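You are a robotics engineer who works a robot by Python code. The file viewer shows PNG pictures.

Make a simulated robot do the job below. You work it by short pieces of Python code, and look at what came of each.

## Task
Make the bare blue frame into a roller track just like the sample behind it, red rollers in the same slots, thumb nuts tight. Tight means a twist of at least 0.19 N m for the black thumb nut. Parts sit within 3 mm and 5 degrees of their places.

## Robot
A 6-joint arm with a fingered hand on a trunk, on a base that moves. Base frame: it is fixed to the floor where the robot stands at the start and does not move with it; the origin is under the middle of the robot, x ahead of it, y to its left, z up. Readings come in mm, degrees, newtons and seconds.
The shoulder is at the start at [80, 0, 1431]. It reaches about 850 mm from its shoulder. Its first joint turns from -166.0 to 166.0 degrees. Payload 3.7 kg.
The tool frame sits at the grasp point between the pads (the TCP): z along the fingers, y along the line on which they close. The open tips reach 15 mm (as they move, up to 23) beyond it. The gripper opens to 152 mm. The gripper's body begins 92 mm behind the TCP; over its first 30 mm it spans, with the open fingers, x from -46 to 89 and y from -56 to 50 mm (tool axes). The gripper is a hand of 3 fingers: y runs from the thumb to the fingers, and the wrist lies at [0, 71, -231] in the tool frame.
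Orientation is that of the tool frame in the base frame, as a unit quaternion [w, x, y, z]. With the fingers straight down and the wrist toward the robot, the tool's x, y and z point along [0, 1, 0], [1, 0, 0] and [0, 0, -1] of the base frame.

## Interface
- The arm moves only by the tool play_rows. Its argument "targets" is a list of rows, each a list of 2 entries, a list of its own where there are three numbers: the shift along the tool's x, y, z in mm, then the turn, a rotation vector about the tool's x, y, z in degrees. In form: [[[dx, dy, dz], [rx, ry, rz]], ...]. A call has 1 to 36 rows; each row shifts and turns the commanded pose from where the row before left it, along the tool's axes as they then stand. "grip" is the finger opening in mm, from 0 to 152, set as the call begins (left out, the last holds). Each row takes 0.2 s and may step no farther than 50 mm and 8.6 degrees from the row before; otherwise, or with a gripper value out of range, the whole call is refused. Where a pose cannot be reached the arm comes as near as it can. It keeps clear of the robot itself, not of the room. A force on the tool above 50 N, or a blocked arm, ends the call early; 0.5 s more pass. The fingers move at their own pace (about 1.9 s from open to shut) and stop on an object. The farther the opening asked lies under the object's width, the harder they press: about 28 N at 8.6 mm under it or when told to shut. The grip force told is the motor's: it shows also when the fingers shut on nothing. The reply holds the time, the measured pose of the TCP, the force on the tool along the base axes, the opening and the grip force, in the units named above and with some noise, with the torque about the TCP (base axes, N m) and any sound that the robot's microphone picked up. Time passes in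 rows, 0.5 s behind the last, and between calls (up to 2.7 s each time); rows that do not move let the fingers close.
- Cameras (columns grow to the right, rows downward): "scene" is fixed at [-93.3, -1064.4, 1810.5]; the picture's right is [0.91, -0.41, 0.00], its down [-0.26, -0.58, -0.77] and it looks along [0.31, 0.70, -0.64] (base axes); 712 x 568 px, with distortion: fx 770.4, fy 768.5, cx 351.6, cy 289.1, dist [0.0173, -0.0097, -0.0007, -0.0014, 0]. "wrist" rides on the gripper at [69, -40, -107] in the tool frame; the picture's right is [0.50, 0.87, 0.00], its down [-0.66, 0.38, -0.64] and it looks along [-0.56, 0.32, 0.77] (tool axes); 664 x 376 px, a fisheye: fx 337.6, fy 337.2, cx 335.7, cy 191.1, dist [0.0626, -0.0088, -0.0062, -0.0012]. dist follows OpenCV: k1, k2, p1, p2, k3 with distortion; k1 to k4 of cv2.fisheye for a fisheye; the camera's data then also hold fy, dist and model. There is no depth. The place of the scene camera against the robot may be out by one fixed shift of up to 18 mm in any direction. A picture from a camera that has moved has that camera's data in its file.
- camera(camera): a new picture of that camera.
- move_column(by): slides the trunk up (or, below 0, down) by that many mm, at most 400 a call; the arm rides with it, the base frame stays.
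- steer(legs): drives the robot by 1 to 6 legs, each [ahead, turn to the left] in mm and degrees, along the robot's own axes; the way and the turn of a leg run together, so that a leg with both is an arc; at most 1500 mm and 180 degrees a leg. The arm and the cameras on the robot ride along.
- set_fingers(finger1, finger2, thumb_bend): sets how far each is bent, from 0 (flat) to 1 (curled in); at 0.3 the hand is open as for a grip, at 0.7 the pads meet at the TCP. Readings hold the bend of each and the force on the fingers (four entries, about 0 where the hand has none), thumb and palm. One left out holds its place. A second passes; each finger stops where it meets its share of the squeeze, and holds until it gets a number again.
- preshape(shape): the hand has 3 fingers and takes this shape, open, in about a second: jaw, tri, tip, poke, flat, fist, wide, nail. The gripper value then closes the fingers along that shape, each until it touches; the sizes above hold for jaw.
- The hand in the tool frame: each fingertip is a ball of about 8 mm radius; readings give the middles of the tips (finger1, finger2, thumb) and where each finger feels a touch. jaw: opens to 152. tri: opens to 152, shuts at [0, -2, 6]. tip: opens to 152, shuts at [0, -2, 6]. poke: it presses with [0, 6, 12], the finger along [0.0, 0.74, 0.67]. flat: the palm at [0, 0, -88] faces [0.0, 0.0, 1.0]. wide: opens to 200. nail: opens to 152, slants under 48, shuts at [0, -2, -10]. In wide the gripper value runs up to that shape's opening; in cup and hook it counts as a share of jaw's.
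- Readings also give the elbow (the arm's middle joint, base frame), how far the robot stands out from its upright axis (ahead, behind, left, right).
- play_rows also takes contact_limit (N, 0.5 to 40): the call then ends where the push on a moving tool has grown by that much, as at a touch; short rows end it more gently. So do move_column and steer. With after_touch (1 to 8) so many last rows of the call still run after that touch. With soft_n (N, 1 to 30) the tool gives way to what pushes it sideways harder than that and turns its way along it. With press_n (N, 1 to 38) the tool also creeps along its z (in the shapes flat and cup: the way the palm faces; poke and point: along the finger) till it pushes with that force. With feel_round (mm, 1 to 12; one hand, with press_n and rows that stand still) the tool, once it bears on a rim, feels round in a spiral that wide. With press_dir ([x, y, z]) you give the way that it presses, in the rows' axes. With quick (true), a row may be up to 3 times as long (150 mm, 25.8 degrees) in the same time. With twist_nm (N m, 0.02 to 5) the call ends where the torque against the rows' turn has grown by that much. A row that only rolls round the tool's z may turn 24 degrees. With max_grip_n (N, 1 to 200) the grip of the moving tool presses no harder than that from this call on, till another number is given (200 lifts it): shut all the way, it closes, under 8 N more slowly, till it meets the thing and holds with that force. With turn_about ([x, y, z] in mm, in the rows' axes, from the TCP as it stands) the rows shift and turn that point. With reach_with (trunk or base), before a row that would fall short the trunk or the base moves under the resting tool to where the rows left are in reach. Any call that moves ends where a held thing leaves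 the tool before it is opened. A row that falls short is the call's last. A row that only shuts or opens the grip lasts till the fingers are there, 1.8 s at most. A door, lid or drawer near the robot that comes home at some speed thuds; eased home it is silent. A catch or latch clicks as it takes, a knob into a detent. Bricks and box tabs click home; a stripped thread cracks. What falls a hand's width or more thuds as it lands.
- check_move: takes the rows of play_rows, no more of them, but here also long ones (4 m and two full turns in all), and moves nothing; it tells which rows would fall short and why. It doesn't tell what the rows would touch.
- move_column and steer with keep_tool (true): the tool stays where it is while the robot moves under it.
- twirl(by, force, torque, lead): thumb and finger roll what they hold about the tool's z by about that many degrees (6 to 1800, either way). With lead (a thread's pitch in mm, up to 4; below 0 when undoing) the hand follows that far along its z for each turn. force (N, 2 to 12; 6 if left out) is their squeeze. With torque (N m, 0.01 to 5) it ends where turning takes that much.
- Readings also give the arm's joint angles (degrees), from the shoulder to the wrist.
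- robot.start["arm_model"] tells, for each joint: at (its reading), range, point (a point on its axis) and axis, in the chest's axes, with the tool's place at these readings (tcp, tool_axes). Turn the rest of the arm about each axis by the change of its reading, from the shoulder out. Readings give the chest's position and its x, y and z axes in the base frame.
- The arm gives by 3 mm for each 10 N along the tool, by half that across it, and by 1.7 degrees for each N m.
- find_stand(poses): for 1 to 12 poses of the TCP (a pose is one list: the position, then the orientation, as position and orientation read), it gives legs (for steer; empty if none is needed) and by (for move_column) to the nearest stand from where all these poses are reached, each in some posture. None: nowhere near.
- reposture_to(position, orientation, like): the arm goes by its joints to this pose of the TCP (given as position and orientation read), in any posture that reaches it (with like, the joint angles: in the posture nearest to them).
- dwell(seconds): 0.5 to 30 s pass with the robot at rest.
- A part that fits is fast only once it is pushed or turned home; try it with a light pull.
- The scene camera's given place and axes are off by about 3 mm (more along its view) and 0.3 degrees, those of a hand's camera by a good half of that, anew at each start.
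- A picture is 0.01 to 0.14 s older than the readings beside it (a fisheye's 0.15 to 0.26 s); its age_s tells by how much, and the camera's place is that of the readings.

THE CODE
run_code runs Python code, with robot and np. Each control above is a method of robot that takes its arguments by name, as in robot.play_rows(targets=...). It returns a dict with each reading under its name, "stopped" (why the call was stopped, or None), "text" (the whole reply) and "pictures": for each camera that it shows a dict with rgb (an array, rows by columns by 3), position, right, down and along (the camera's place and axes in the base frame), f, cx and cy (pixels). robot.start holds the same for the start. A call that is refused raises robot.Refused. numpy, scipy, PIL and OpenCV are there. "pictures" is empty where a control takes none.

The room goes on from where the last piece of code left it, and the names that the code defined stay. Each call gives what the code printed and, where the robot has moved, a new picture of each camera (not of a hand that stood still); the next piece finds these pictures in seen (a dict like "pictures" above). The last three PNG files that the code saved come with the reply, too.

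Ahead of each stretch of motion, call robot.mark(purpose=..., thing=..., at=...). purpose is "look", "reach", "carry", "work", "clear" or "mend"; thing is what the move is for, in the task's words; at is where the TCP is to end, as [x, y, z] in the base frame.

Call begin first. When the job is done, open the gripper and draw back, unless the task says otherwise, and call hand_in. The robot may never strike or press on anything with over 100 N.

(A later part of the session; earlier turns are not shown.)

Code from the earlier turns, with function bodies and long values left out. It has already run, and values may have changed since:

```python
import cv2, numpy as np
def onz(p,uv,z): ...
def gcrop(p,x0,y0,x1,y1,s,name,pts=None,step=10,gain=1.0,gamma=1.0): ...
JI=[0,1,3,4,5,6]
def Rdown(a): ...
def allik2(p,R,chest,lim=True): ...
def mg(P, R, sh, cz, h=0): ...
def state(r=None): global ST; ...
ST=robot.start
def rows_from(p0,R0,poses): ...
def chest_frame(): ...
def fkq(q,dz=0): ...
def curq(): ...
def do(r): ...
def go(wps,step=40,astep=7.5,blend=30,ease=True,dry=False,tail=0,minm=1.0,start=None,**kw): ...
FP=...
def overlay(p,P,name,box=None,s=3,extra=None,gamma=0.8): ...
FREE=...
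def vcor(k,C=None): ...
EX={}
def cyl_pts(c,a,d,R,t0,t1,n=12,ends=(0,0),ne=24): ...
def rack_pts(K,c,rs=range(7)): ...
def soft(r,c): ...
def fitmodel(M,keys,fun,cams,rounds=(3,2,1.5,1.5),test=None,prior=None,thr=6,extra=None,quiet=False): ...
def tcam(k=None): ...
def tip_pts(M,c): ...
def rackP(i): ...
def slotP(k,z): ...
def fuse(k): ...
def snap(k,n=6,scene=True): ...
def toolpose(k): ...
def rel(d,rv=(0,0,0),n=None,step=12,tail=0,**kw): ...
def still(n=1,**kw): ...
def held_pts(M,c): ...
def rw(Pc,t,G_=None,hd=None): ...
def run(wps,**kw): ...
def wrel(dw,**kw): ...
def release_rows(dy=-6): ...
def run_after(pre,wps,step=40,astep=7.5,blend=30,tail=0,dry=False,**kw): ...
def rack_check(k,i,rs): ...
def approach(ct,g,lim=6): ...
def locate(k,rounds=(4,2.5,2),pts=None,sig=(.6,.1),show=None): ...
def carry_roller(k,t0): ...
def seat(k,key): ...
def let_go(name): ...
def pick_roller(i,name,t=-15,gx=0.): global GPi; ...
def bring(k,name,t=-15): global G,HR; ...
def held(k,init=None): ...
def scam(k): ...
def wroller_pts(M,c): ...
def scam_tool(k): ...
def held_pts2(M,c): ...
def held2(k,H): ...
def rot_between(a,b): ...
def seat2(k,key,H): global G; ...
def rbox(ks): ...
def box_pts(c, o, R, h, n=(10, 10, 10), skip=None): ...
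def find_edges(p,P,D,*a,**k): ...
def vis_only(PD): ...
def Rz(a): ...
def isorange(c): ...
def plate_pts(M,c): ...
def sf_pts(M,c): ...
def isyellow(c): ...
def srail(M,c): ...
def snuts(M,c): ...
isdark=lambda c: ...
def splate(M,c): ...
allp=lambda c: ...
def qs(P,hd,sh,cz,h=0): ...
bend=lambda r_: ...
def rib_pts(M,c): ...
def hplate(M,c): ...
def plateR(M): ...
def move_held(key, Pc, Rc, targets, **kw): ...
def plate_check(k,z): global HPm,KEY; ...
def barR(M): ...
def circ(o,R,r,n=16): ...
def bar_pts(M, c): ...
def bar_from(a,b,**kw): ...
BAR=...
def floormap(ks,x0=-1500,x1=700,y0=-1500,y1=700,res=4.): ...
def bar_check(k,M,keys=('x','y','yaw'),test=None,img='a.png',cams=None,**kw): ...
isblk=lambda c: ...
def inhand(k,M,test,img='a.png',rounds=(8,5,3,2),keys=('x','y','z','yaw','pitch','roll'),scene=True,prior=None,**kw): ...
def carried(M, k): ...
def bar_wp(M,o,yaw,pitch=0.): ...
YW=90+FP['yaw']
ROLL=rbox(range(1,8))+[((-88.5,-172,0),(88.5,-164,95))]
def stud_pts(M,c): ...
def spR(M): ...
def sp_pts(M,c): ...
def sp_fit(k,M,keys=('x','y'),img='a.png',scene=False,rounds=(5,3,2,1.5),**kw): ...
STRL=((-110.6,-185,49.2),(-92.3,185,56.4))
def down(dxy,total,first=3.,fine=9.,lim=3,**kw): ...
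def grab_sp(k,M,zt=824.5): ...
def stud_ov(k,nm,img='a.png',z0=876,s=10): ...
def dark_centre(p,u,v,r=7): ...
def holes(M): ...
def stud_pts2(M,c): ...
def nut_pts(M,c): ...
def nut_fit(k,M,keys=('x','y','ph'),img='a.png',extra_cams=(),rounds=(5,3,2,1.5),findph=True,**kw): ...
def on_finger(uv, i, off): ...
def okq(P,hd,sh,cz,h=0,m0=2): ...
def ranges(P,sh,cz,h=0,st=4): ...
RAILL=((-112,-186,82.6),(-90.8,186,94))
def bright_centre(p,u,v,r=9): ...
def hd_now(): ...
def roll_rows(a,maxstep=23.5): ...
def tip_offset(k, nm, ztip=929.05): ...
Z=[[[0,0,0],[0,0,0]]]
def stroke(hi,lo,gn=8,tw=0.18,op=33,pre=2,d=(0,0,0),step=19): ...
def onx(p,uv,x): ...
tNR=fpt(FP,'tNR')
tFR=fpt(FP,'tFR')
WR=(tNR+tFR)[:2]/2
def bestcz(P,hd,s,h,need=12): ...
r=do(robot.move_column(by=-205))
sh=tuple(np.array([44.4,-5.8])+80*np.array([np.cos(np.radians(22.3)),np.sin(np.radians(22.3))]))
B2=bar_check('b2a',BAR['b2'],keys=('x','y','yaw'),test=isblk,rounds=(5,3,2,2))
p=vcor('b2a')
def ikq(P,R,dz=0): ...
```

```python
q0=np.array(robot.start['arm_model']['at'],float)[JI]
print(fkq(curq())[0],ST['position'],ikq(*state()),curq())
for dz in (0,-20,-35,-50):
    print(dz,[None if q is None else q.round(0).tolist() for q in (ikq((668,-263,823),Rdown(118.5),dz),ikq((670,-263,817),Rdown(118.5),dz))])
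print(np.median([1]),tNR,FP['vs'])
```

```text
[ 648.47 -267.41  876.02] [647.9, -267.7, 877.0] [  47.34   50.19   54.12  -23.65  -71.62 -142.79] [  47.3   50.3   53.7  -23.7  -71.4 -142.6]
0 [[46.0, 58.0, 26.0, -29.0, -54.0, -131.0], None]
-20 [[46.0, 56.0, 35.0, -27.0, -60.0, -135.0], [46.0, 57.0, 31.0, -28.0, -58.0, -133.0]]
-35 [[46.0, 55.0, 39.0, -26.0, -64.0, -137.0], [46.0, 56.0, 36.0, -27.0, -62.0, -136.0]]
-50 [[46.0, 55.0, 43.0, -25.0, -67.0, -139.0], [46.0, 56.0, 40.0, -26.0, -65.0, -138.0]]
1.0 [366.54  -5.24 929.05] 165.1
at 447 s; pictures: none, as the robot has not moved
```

```python
d=np.array([667.9,-263,0])-toolpose('b2a')[0]
r=do(robot.move_column(by=-30))
r=wrel((d[0],d[1],-13),step=13)
r=wrel((0,0,-14),step=4,contact_limit=3); print(r['finger forces'],r['touch'] if 'touch' in r else None)
```

```text
t 448.4 stop None | p [647.1, -267.5, 846.4] hd -241.29 z [0.002, -0.001, -1.0] | F [0.6, 0.6, 0.1] M [-0.01, -0.01, 0.0] | w 48.2 gf 0.1 [0.1, 0.0, 0.1, 0.0, 0.0, 0.1] | cz 1239.5
t 449.3 stop None | p [665.9, -264.0, 834.1] hd -241.29 z [0.0, 0.0, -1.0] | F [0.5, 0.0, 0.1] M [-0.02, 0.02, -0.03] | w 48.2 gf 0.1 [0.1, 0.1, 0.0, 0.0, 0.0, 0.0] | cz 1239.5
t 450.6 stop stopped in row 4: the force on the tool changed by as much as was asked; the commanded pose now lies on the row's line, as far along as the tool got | p [667.3, -262.8, 827.5] hd -241.29 z [0.006, -0.0, -1.0] | F [0.6, 0.6, 1.6] M [-0.02, 0.0, 0.0] | w 48.2 gf 0.1 [0.0, 0.4, 0.1, 0.0, 1.1, 0.0] | cz 1239.5
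[0.0, 0.4, 0.1, 0.0, 1.1, 0.0] [None, [-23.3, 15.0, -2.2], [1.1, -28.9, -1.8]]
at 451 s; pictures: scene, wrist
```

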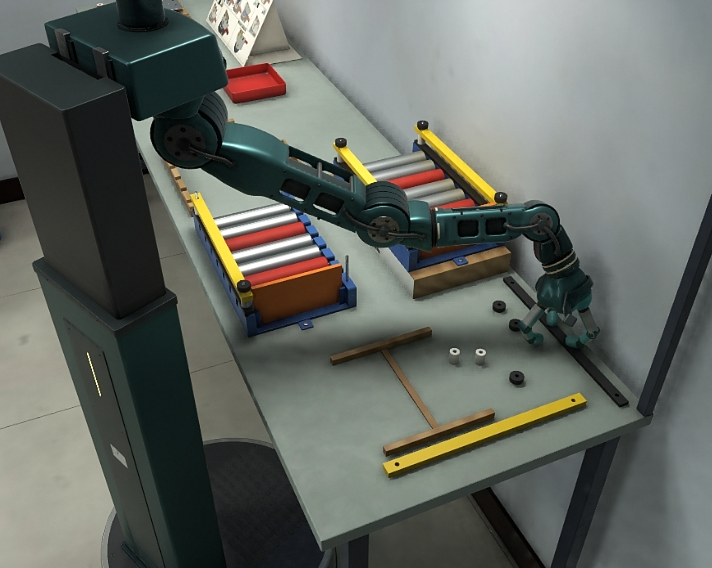

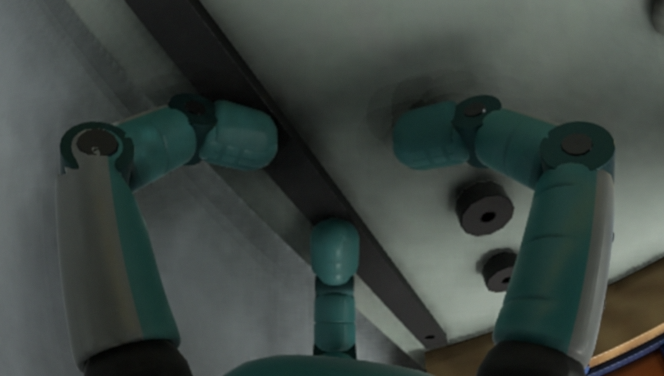

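```python
robot.mark(purpose='work',thing='far black strip',at=[646,-263,826])
Rt=state()[1]
r=do(robot.play_rows(targets=Z*2+[[(Rt.T@np.array([-4.4,0.1,0])).tolist(),[0,0,0]]]*5+Z,press_n=5))
snap('b2b')
B2b=bar_check('b2b',dict(B2,x=665,z=828.0),keys=('x','y','yaw'),test=isblk,rounds=(12,6,3,2)); print(toolpose('b2b')[0])
```

```text
t 452.7 stop None | p [645.5, -263.3, 826.3] hd -241.40 z [0.008, 0.002, -1.0] | F [0.1, 0.4, 5.1] M [0.04, -0.09, -0.03] | w 48.2 gf 0.0 [0.1, 3.6, 0.0, 0.1, 1.5, 0.0] | cz 1239.5
b2b cam-read [ 1.    1.63 -1.6 ] [ 0.13 -0.02 -0.05]
 n 44 med 0.48;
{'x': (668.13, 0.23), 'y': (-261.46, 0.32), 'yaw': (87.15, 0.1)}
[ 646.   -262.48  825.5 ]
at 453 s; pictures: scene, wrist, a.png
```

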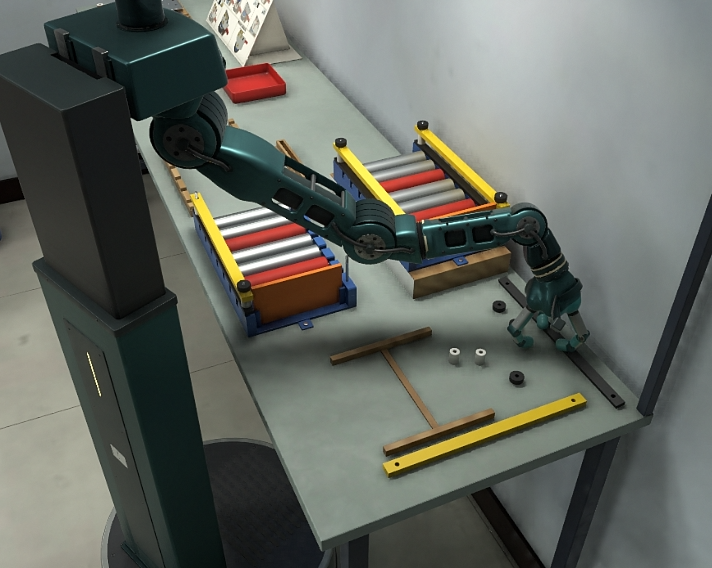

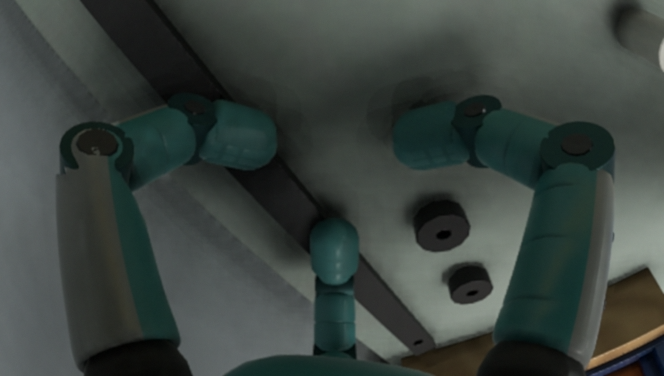

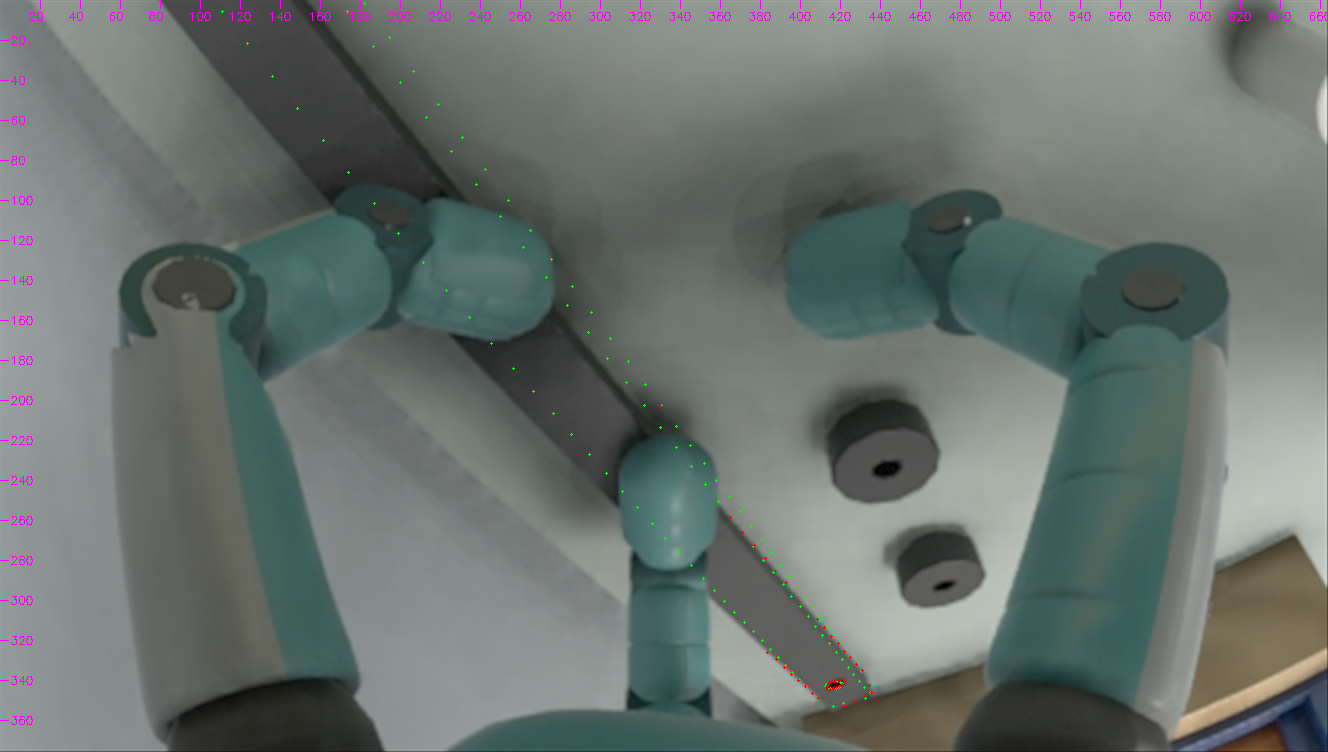

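```python
B2b=bar_check('b2b',dict(B2,x=674,yaw=89.3,z=827.2),keys=('x','y','yaw'),test=isblk,rounds=(8,5,3,2)); print(toolpose('b2b')[0],ST['fingertips'],ST['touch'])
q=scam('b2b'); print(onz(q,[dark_centre(q,614.5,395.5,2),dark_centre(q,507,283,2)],826.6),holes(B2b),holes(BAR['b2']))
```

```text
n 85 med 0.30;
{'x': (674.1, 0.05), 'y': (-259.98, 0.31), 'yaw': (89.04, 0.03)}
[ 646.   -262.48  825.5 ] [[27.5, 16.2, -9.8], [-27.9, 16.2, -9.6], [0.5, -31.7, -9.6]] [None, [-26.2, 9.0, -1.5], [-4.8, -31.2, -1.8]]
[[ 673.56 -430.76  826.6 ]
 [ 677.3   -98.93  826.6 ]] [[ 671.34 -425.45  827.2 ]
 [ 676.86  -94.51  827.2 ]] [[ 680.57 -431.47  826.5 ]
 [ 688.25 -100.58  826.5 ]]
at 453 s; pictures: a.png
```

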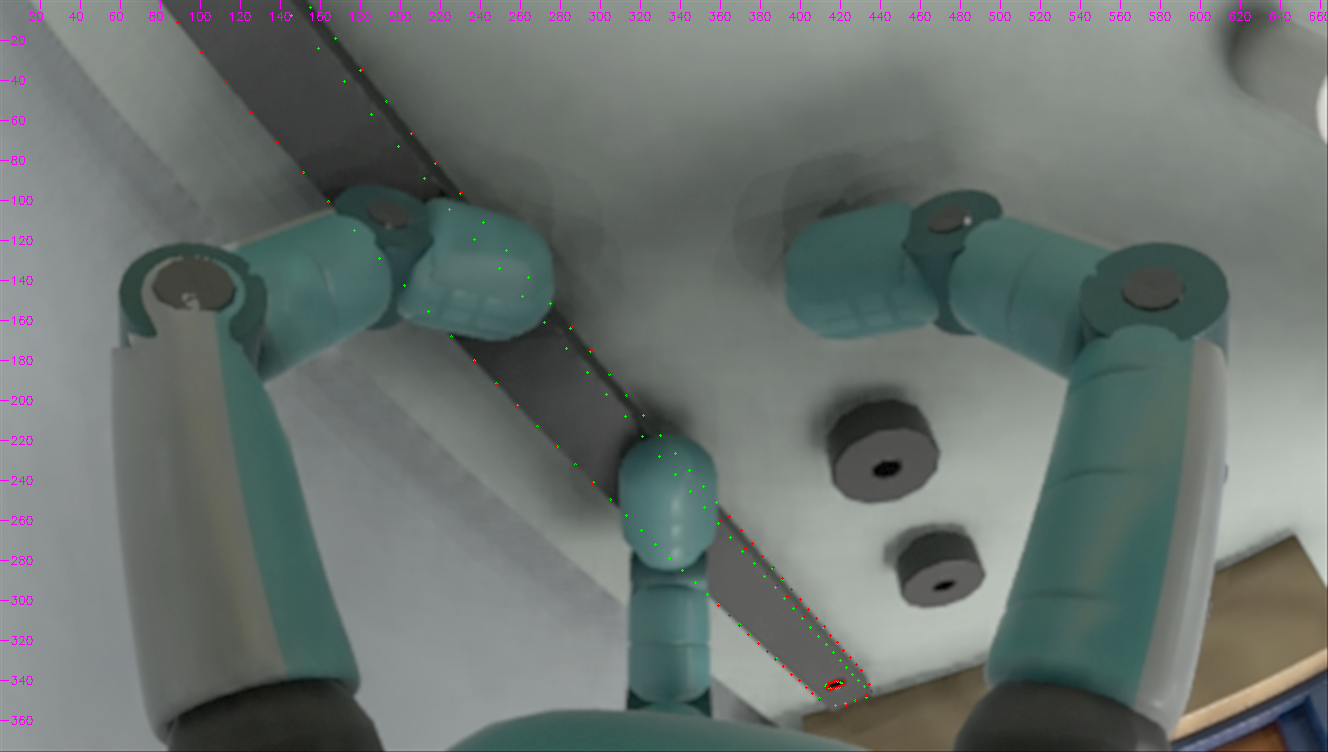

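```python
robot.mark(purpose='reach',thing='far black strip',at=[678.5,-261,819])
p_,R_=toolpose('b2b'); Rg=Rdown(119.1)
c=np.array([674.3+4.2,-261.])
ps=[(p_+[1,0,5],R_),(np.r_[p_[:2]+(c-p_[:2])*.45,p_[2]+8],Rg),(np.r_[p_[:2]+(c-p_[:2])*.85,p_[2]+8],Rg),(np.r_[c,p_[2]+5],Rg)]
r=do(robot.play_rows(targets=rows_from(p_,R_,ps)+Z))
snap('b2c'); B2c=bar_check('b2c',B2b,keys=('x','y','yaw'),test=isblk,rounds=(6,4,3,2)); print(toolpose('b2c')[0])
```

```text
t 454.3 stop None | p [678.8, -259.9, 826.9] hd -240.70 z [-0.008, -0.0, -1.0] | F [0.1, -0.9, -0.1] M [0.0, 0.01, 0.0] | w 48.7 gf 0.0 [0.0, 0.1, 0.0, 0.1, 0.0, 0.1] | cz 1239.5
b2c cam-read [-0.59  0.45  0.21] [ 0.05 -0.07  0.15]
 n 89 med 0.36;
{'x': (676.04, 0.04), 'y': (-263.74, 0.26), 'yaw': (89.19, 0.03)}
[ 678.5  -259.68  827.  ]
at 454 s; pictures: scene, wrist, a.png
```

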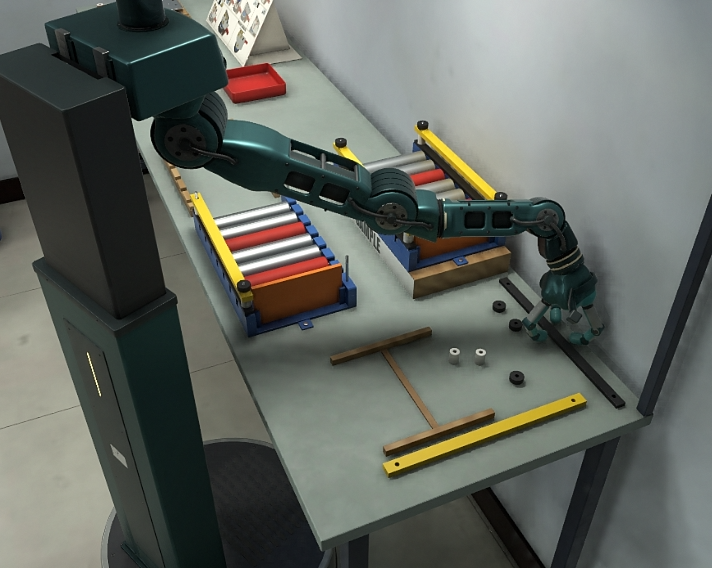

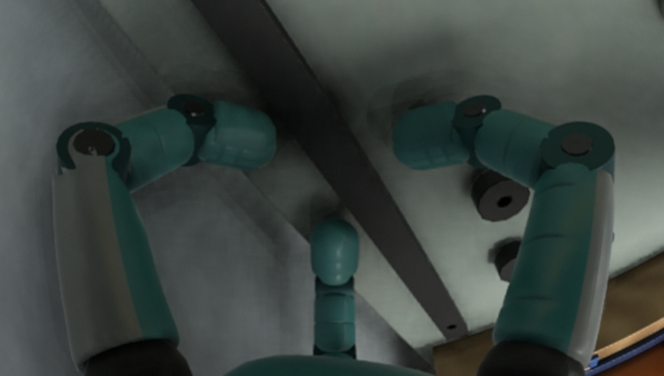

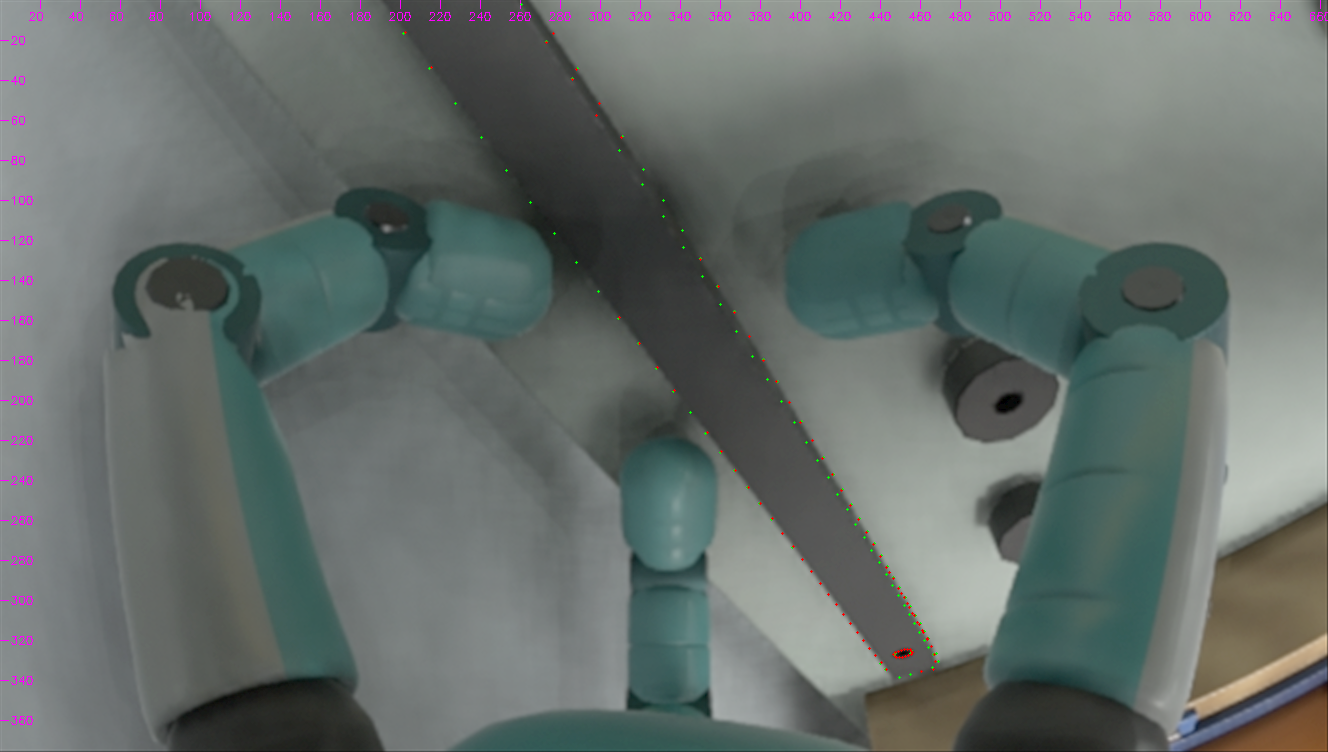

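```python
r=down((1.3,-2.5),11,first=1.5,fine=6); print(r['finger forces'],r.get('touch'))
r=still(6,grip=0,max_grip_n=8,press_n=3); print(r['fingertips'],r['touch'])
```

```text
t 456.0 stop stopped in row 4: the force on the tool changed by as much as was asked; the commanded pose now lies on the row's line, as far along as the tool got | p [679.5, -262.1, 819.3] hd -240.70 z [-0.008, -0.0, -1.0] | F [0.8, -0.5, 0.2] M [0.01, -0.05, 0.02] | w 48.2 gf 0.0 [0.1, 1.0, 0.0, 0.1, 0.0, 0.1] | cz 1239.5
[0.1, 1.0, 0.0, 0.1, 0.0, 0.1] [None, [-25.0, 11.2, -1.9], None]
t 458.4 stop None | p [679.2, -263.6, 818.4] hd -241.04 z [-0.004, -0.001, -1.0] | F [1.7, 0.5, 2.9] M [0.02, -0.03, 0.0] | w 24.0 gf 8.1 [7.1, 8.8, 0.0, 0.0, 0.6, 0.0] | cz 1239.5
[[19.5, 12.0, -11.5], [-12.7, 8.0, -10.5], [-0.2, -17.2, -13.0]] [[14.1, 8.7, -9.5], [-8.6, 8.4, -4.3], [5.0, -13.6, -11.4]]
at 458 s; pictures: scene, wrist
```

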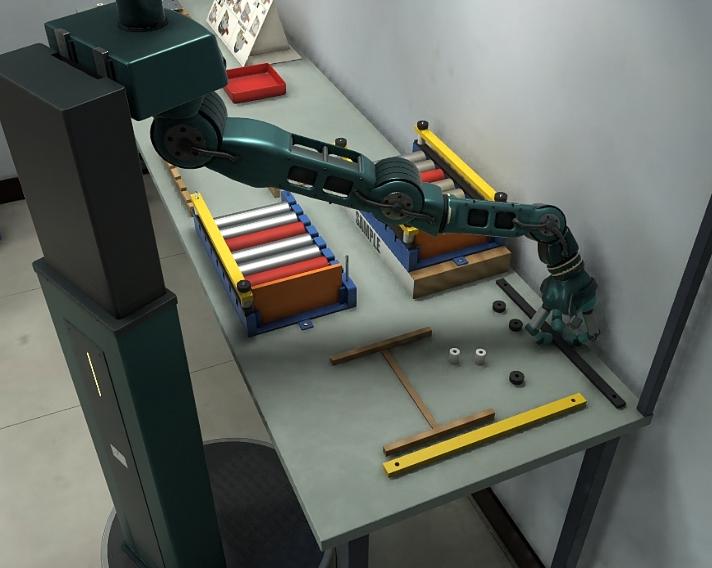

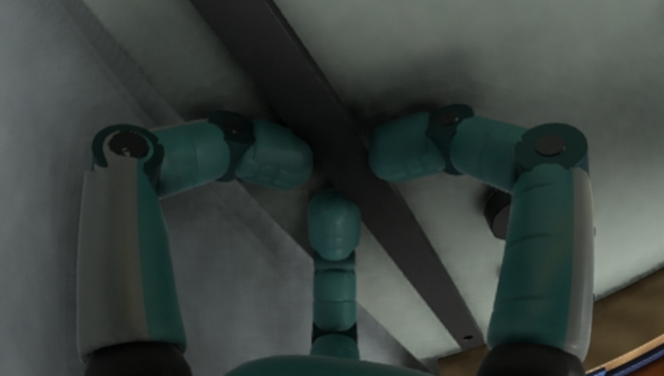

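```python
robot.mark(purpose='carry',thing='far black strip',at=[WR[0]+8,WR[1],870])
r=wrel((0,0,14),step=5,tail=2); print(r['fingertips'],r['touch'])
snap('b2d')
tp=toolpose('b2d'); M=dict(B2c,x=tp[0][0]-7.5,y=-263,z=tp[0][2]+9.5,yaw=90)
HB=inhand('b2d',M,isblk,rounds=(12,8,4,2))
p=vcor('b2d'); overlay(p,vis_only(bar_pts(HB,p['position'])),'a.png',(0,0,664,376),2,extra=HB['_ed'][0][1],gamma=0.6)
q=scam('b2d'); overlay(q,vis_only(bar_pts(HB,q['position'])),'b.png')
```

```text
t 459.7 stop None | p [679.3, -264.8, 831.2] hd -240.82 z [-0.006, -0.002, -1.0] | F [0.5, 0.7, -0.5] M [0.01, 0.01, -0.02] | w 22.4 gf 8.0 [6.9, 5.8, 0.1, 0.0, 1.0, 0.1] | cz 1239.5
[[20.3, 12.0, -10.3], [-12.9, 6.6, -10.6], [0.1, -17.7, -11.8]] [[14.4, 9.7, -7.6], [-6.4, 10.2, -6.3], [7.1, -13.0, -7.6]]
b2d cam-read [-1.95  1.56 -1.01] [-0.09  0.11  0.05]
 n 83 med 0.29; n 161 med 0.09;
{'x': (670.46, 0.08), 'y': (-268.59, 0.25), 'z': (841.57, 0.18), 'yaw': (91.67, 0.04), 'pitch': (2.38, 0.05), 'roll': (3.96, 0.59)}
in tool [  9.17  -0.13 -10.81]
at 460 s; pictures: scene, wrist, a.png, b.png
```

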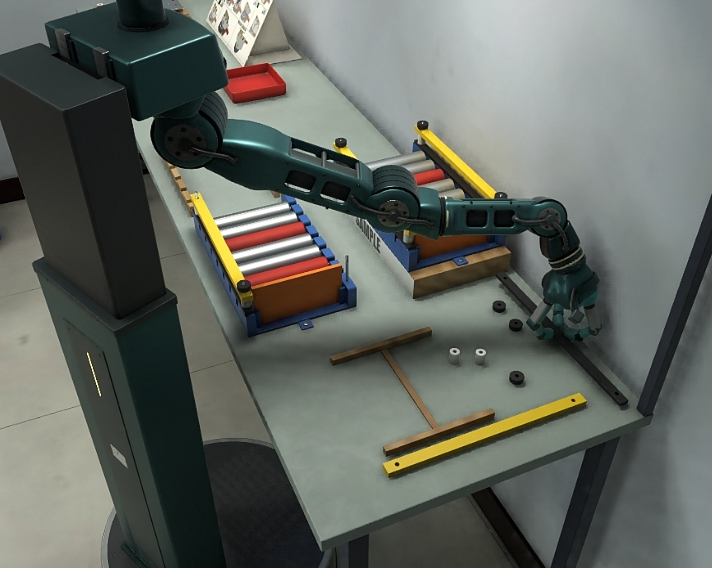

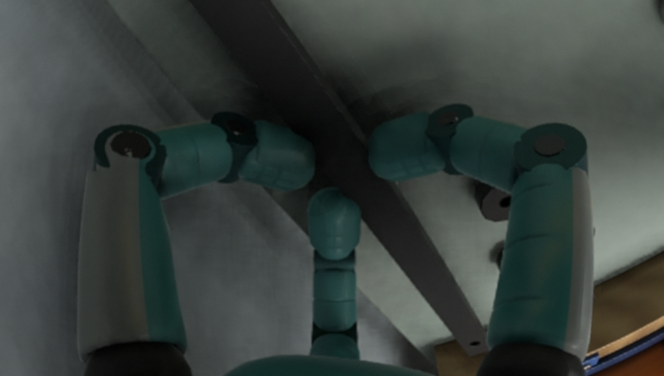

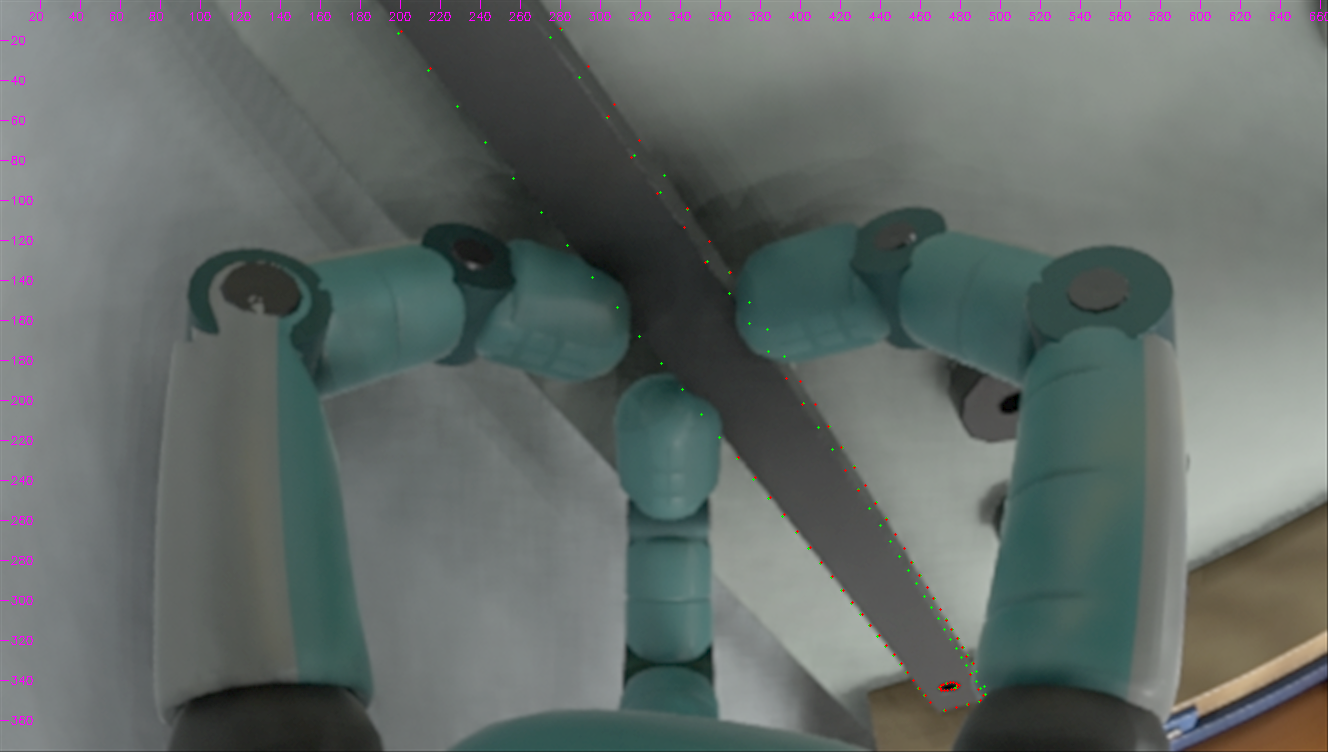

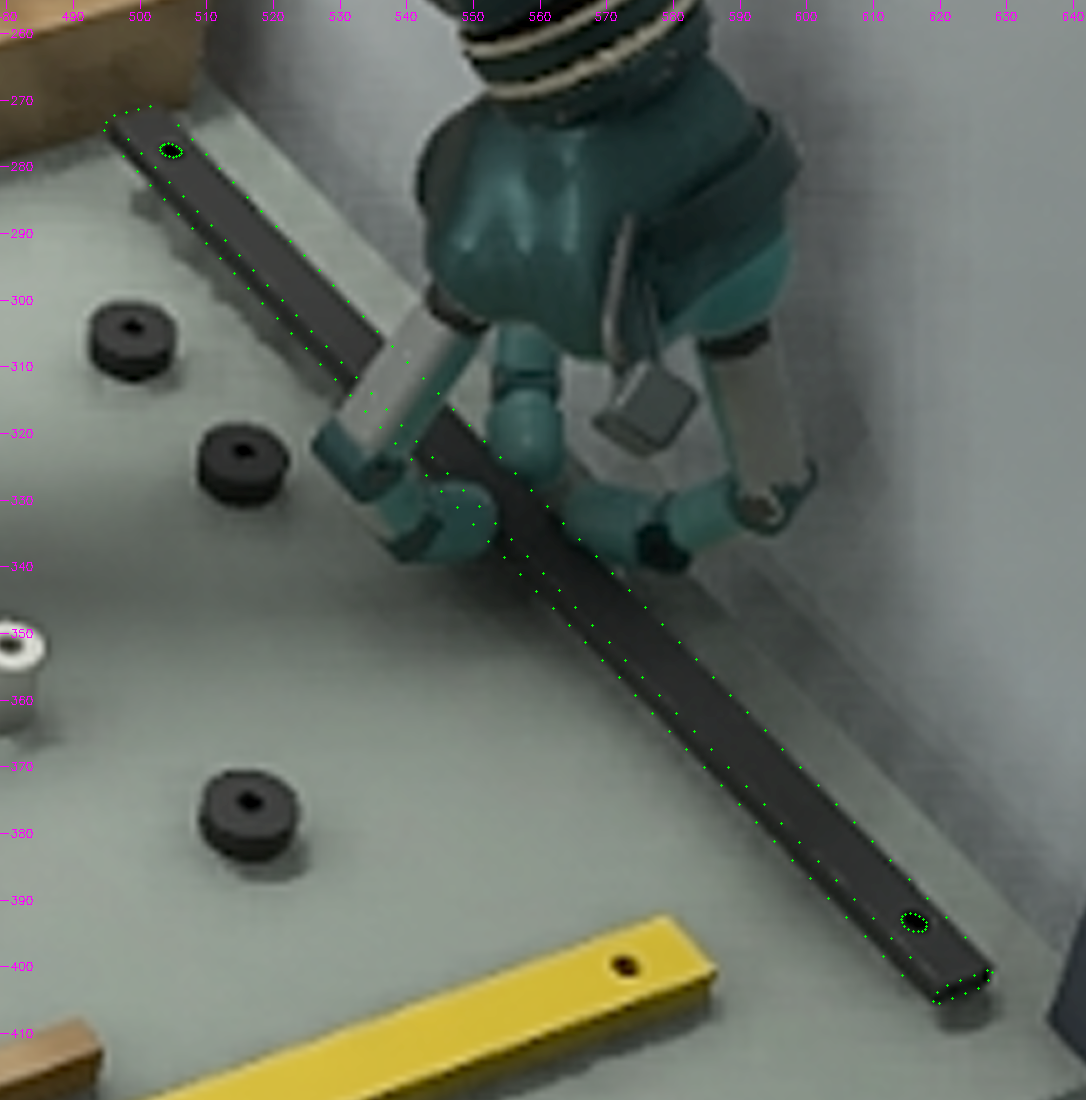

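```python
r=do(robot.move_column(by=236)); print(r['fingertips'],r['touch'])
snap('b2e')
HB2=inhand('b2e',carried(HB,'b2e'),isblk,rounds=(6,4,3,2))
p=vcor('b2e'); overlay(p,vis_only(bar_pts(HB2,p['position'])),'a.png',(0,0,664,376),2,extra=HB2['_ed'][0][1],gamma=0.6)
q=scam('b2e'); overlay(q,vis_only(bar_pts(HB2,q['position'])),'b.png')
```

```text
t 463.2 stop None | p [678.1, -263.6, 1065.5] hd -240.82 z [-0.006, -0.002, -1.0] | F [0.2, 0.9, -0.2] M [0.02, 0.0, -0.03] | w 22.3 gf 7.7 [6.9, 5.8, 0.1, 0.1, 1.0, 0.1] | cz 1474.7
[[20.3, 12.0, -10.3], [-12.9, 6.6, -10.6], [0.1, -17.7, -11.8]] [[14.5, 10.9, -8.0], [-6.0, 9.0, -6.1], [6.6, -12.9, -8.3]]
b2e cam-read [1.2  0.36 0.82] [-0.11  0.02  0.07]
 n 90 med 0.41; n 159 med 0.16;
{'x': (670.81, 0.07), 'y': (-267.5, 0.23), 'z': (1077.06, 0.13), 'yaw': (91.73, 0.03), 'pitch': (2.4, 0.04), 'roll': (5.29, 0.56)}
in tool [  8.94   0.31 -11.09]
at 463 s; pictures: scene, wrist, a.png, b.png
```

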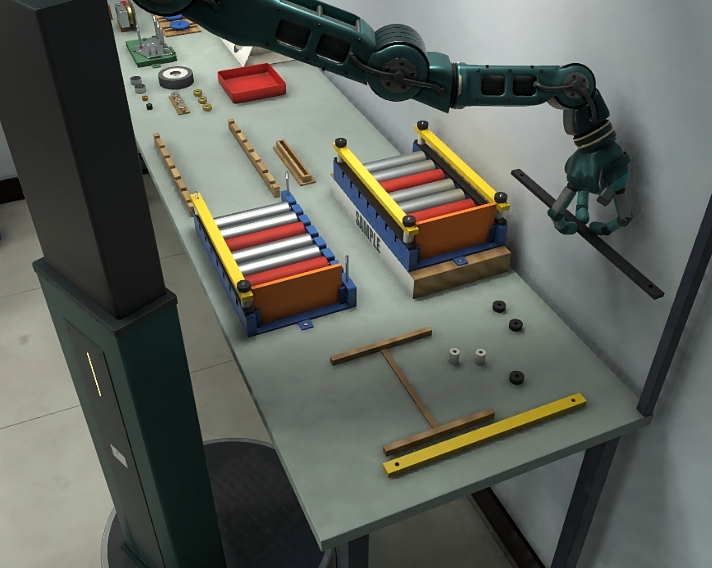

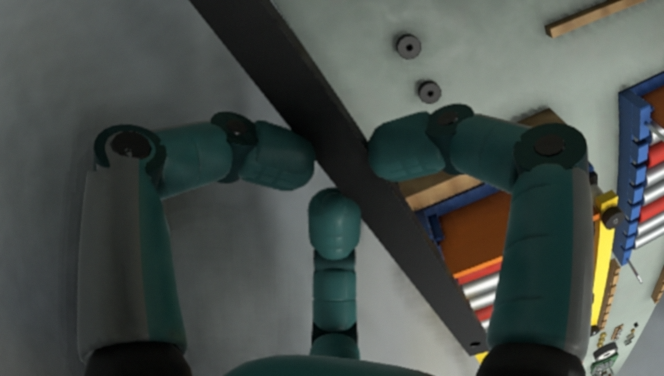

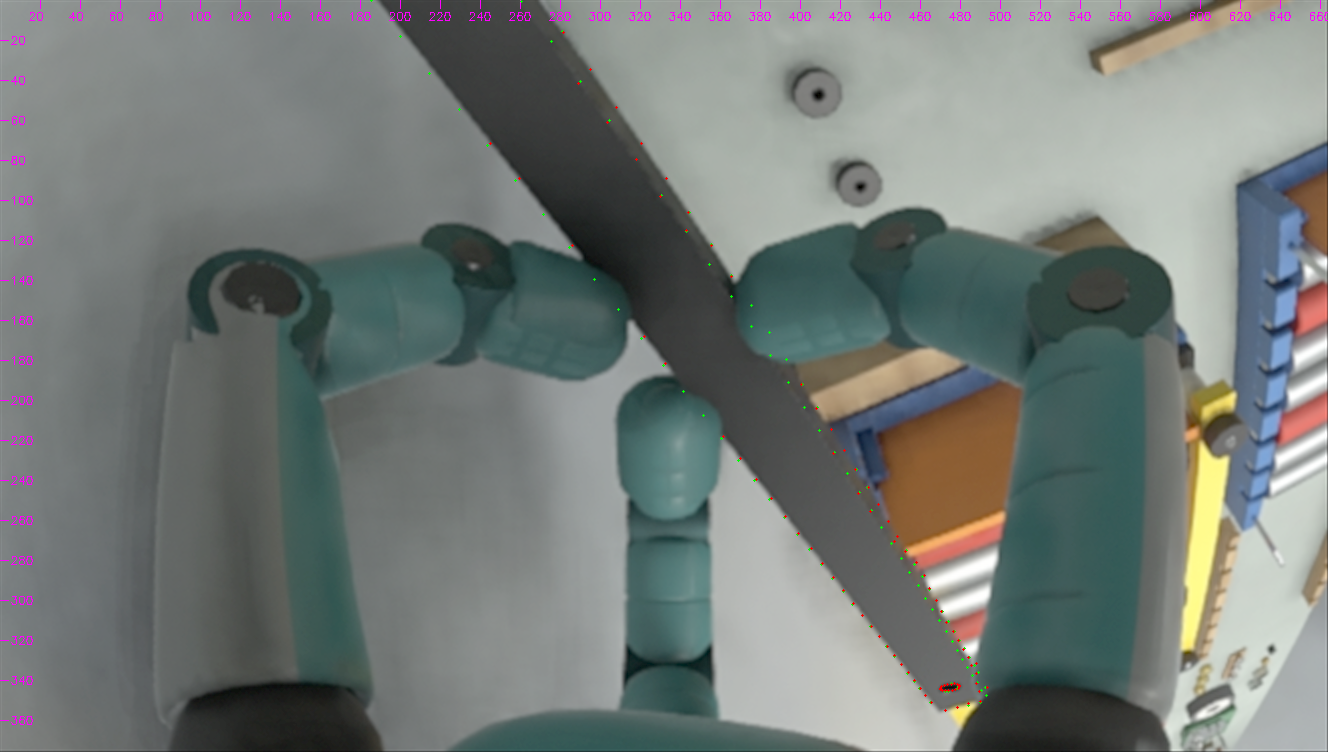

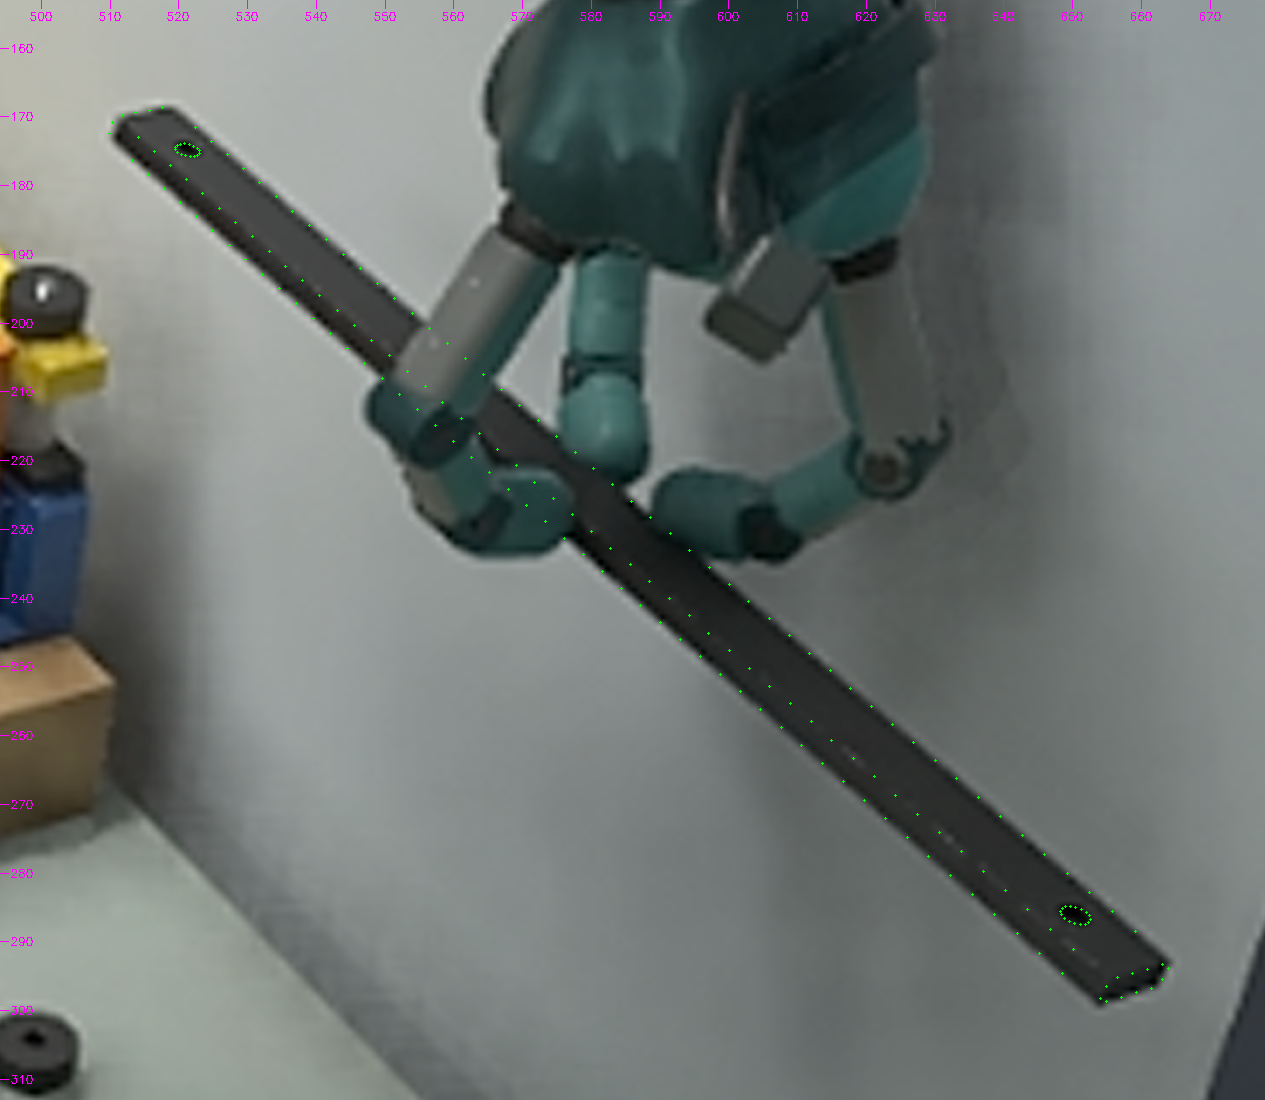

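```python
def bar_wp2(M,o,yaw,pitch=0.,roll=0.):
    R=barR(dict(yaw=yaw,pitch=pitch,roll=roll)); Rt=R@M['_R'].T
    return (np.array(o,float)-Rt@M['_g'],Rt)
wps=[bar_wp2(HB2,(470,-225,1010),90,0,2.5),bar_wp2(HB2,(395,-100,965),YW,0,1),bar_wp2(HB2,(WR[0]+3,WR[1]-25,958),YW,0,1),bar_wp2(HB2,(WR[0],WR[1],943),YW,0,1)]
go(wps,dry=2,blend=40,step=35)
```

```text
[ 667. -261. 1062.] tilt 0 [  46.   54.   41.  -26.  -64. -137.]
[ 646. -257. 1055.] tilt 0 [  46.   47.   53.  -25.  -69. -140.]
[ 613. -250. 1044.] tilt 1 [  47.   39.   67.  -24.  -73. -143.]
[ 581. -243. 1033.] tilt 2 [  47.   32.   78.  -24.  -76. -145.]
[ 549. -236. 1022.] tilt 2 [  48.   26.   86.  -24.  -77. -146.]
[ 516. -230. 1012.] tilt 3 [  49.   20.   94.  -23.  -78. -147.]
[ 486. -217. 1001.] tilt 3 [  50.   14.  101.  -23.  -78. -147.]
[ 463. -195.  989.] tilt 4 [  48.    8.  106.  -24.  -77. -145.]
[ 445. -166.  979.] tilt 4 [  45.    3.  110.  -26.  -78. -141.]
[ 428. -138.  969.] tilt 4 [  41.   -2.  113.  -29.  -78. -137.]
[ 413. -108.  960.] tilt 4 [  36.   -6.  116.  -32.  -78. -131.]
[403. -75. 954.] tilt 5 [  28.   -9.  117.  -35.  -81. -125.]
[398. -41. 953.] tilt 5 [  20.  -10.  118.  -38.  -85. -118.]
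[395.  -6. 952.] tilt 5 [  12.  -10.  117.  -41.  -90. -112.]
[391.  28. 951.] tilt 5 [   3.   -9.  116.  -43.  -95. -106.]
[388.  63. 950.] tilt 5 [  -4.   -8.  115.  -45. -100. -100.]
[385.  97. 949.] tilt 5 [ -11.   -5.  112.  -46. -105.  -95.]
[381. 132. 946.] tilt 5 [ -18.   -2.  108.  -46. -109.  -90.]
[379. 153. 938.] tilt 5 [ -21.   -0.  105.  -46. -110.  -86.]
[378. 163. 932.] tilt 5 [ -23.    1.  102.  -45. -110.  -84.]
rows 20 audit (4.9, 13.6, 1132)
at 463 s; pictures: none, as the robot has not moved
```

```python
r=run(wps,blend=40,step=35,tail=3); print(r['joint angles'])
snap('b2f'); EX['b2f']=ROLL+[STRL,RAILL,((92,-186,115),(111,186,124))]
locate('b2f',show='c.png',sig=(1.2,.15))
HB3=inhand('b2f',carried(HB2,'b2f'),isblk,rounds=(5,3,2,2)); print(holes(HB3),tNR,tFR)
p=vcor('b2f'); overlay(p,vis_only(bar_pts(HB3,p['position'])),'a.png',(0,0,664,376),2,extra=HB3['_ed'][0][1],gamma=0.6)
q=scam('b2f'); overlay(q,np.vstack([vis_only(bar_pts(HB3,q['position']))]+[cyl_pts(q['position'],(t[0],t[1],869),(0,0,1),3,0,60)[0] for t in (tNR,tFR)]),'b.png')
```

```text
rows 20 audit (4.9, 13.6, 1132)
t 467.8 stop None | p [377.0, 163.1, 934.2] hd -243.08 z [0.065, -0.042, -0.997] | F [0.0, -0.5, -0.2] M [-0.01, 0.01, -0.01] | w 22.7 gf 7.4 [6.6, 5.6, 0.1, 0.1, 1.1, 0.0] | cz 1474.5
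[-22.4, 0.5, 0.0, 102.5, -45.4, -110.0, -84.7]
b2f cam-read [ 1.36  2.1  -1.81] [-0.01 -0.16  0.06]
b2f edges 67 med 0.22 view [-0.6  -1.51 -0.92  0.06 -0.07  0.05]
 n 100 med 0.15; n 162 med 0.24;
{'x': (369.94, 0.12), 'y': (164.44, 0.54), 'z': (940.03, 0.32), 'yaw': (89.67, 0.03), 'pitch': (1.26, 0.06), 'roll': (1.3, 0.52)}
in tool [ 5.25  4.86 -7.59]
[[368.99  -1.01 936.4 ]
 [370.9  329.89 943.65]] [366.54  -5.24 929.05] [370.82 324.94 929.05]
at 468 s; pictures: scene, wrist, c.png, a.png, b.png
```

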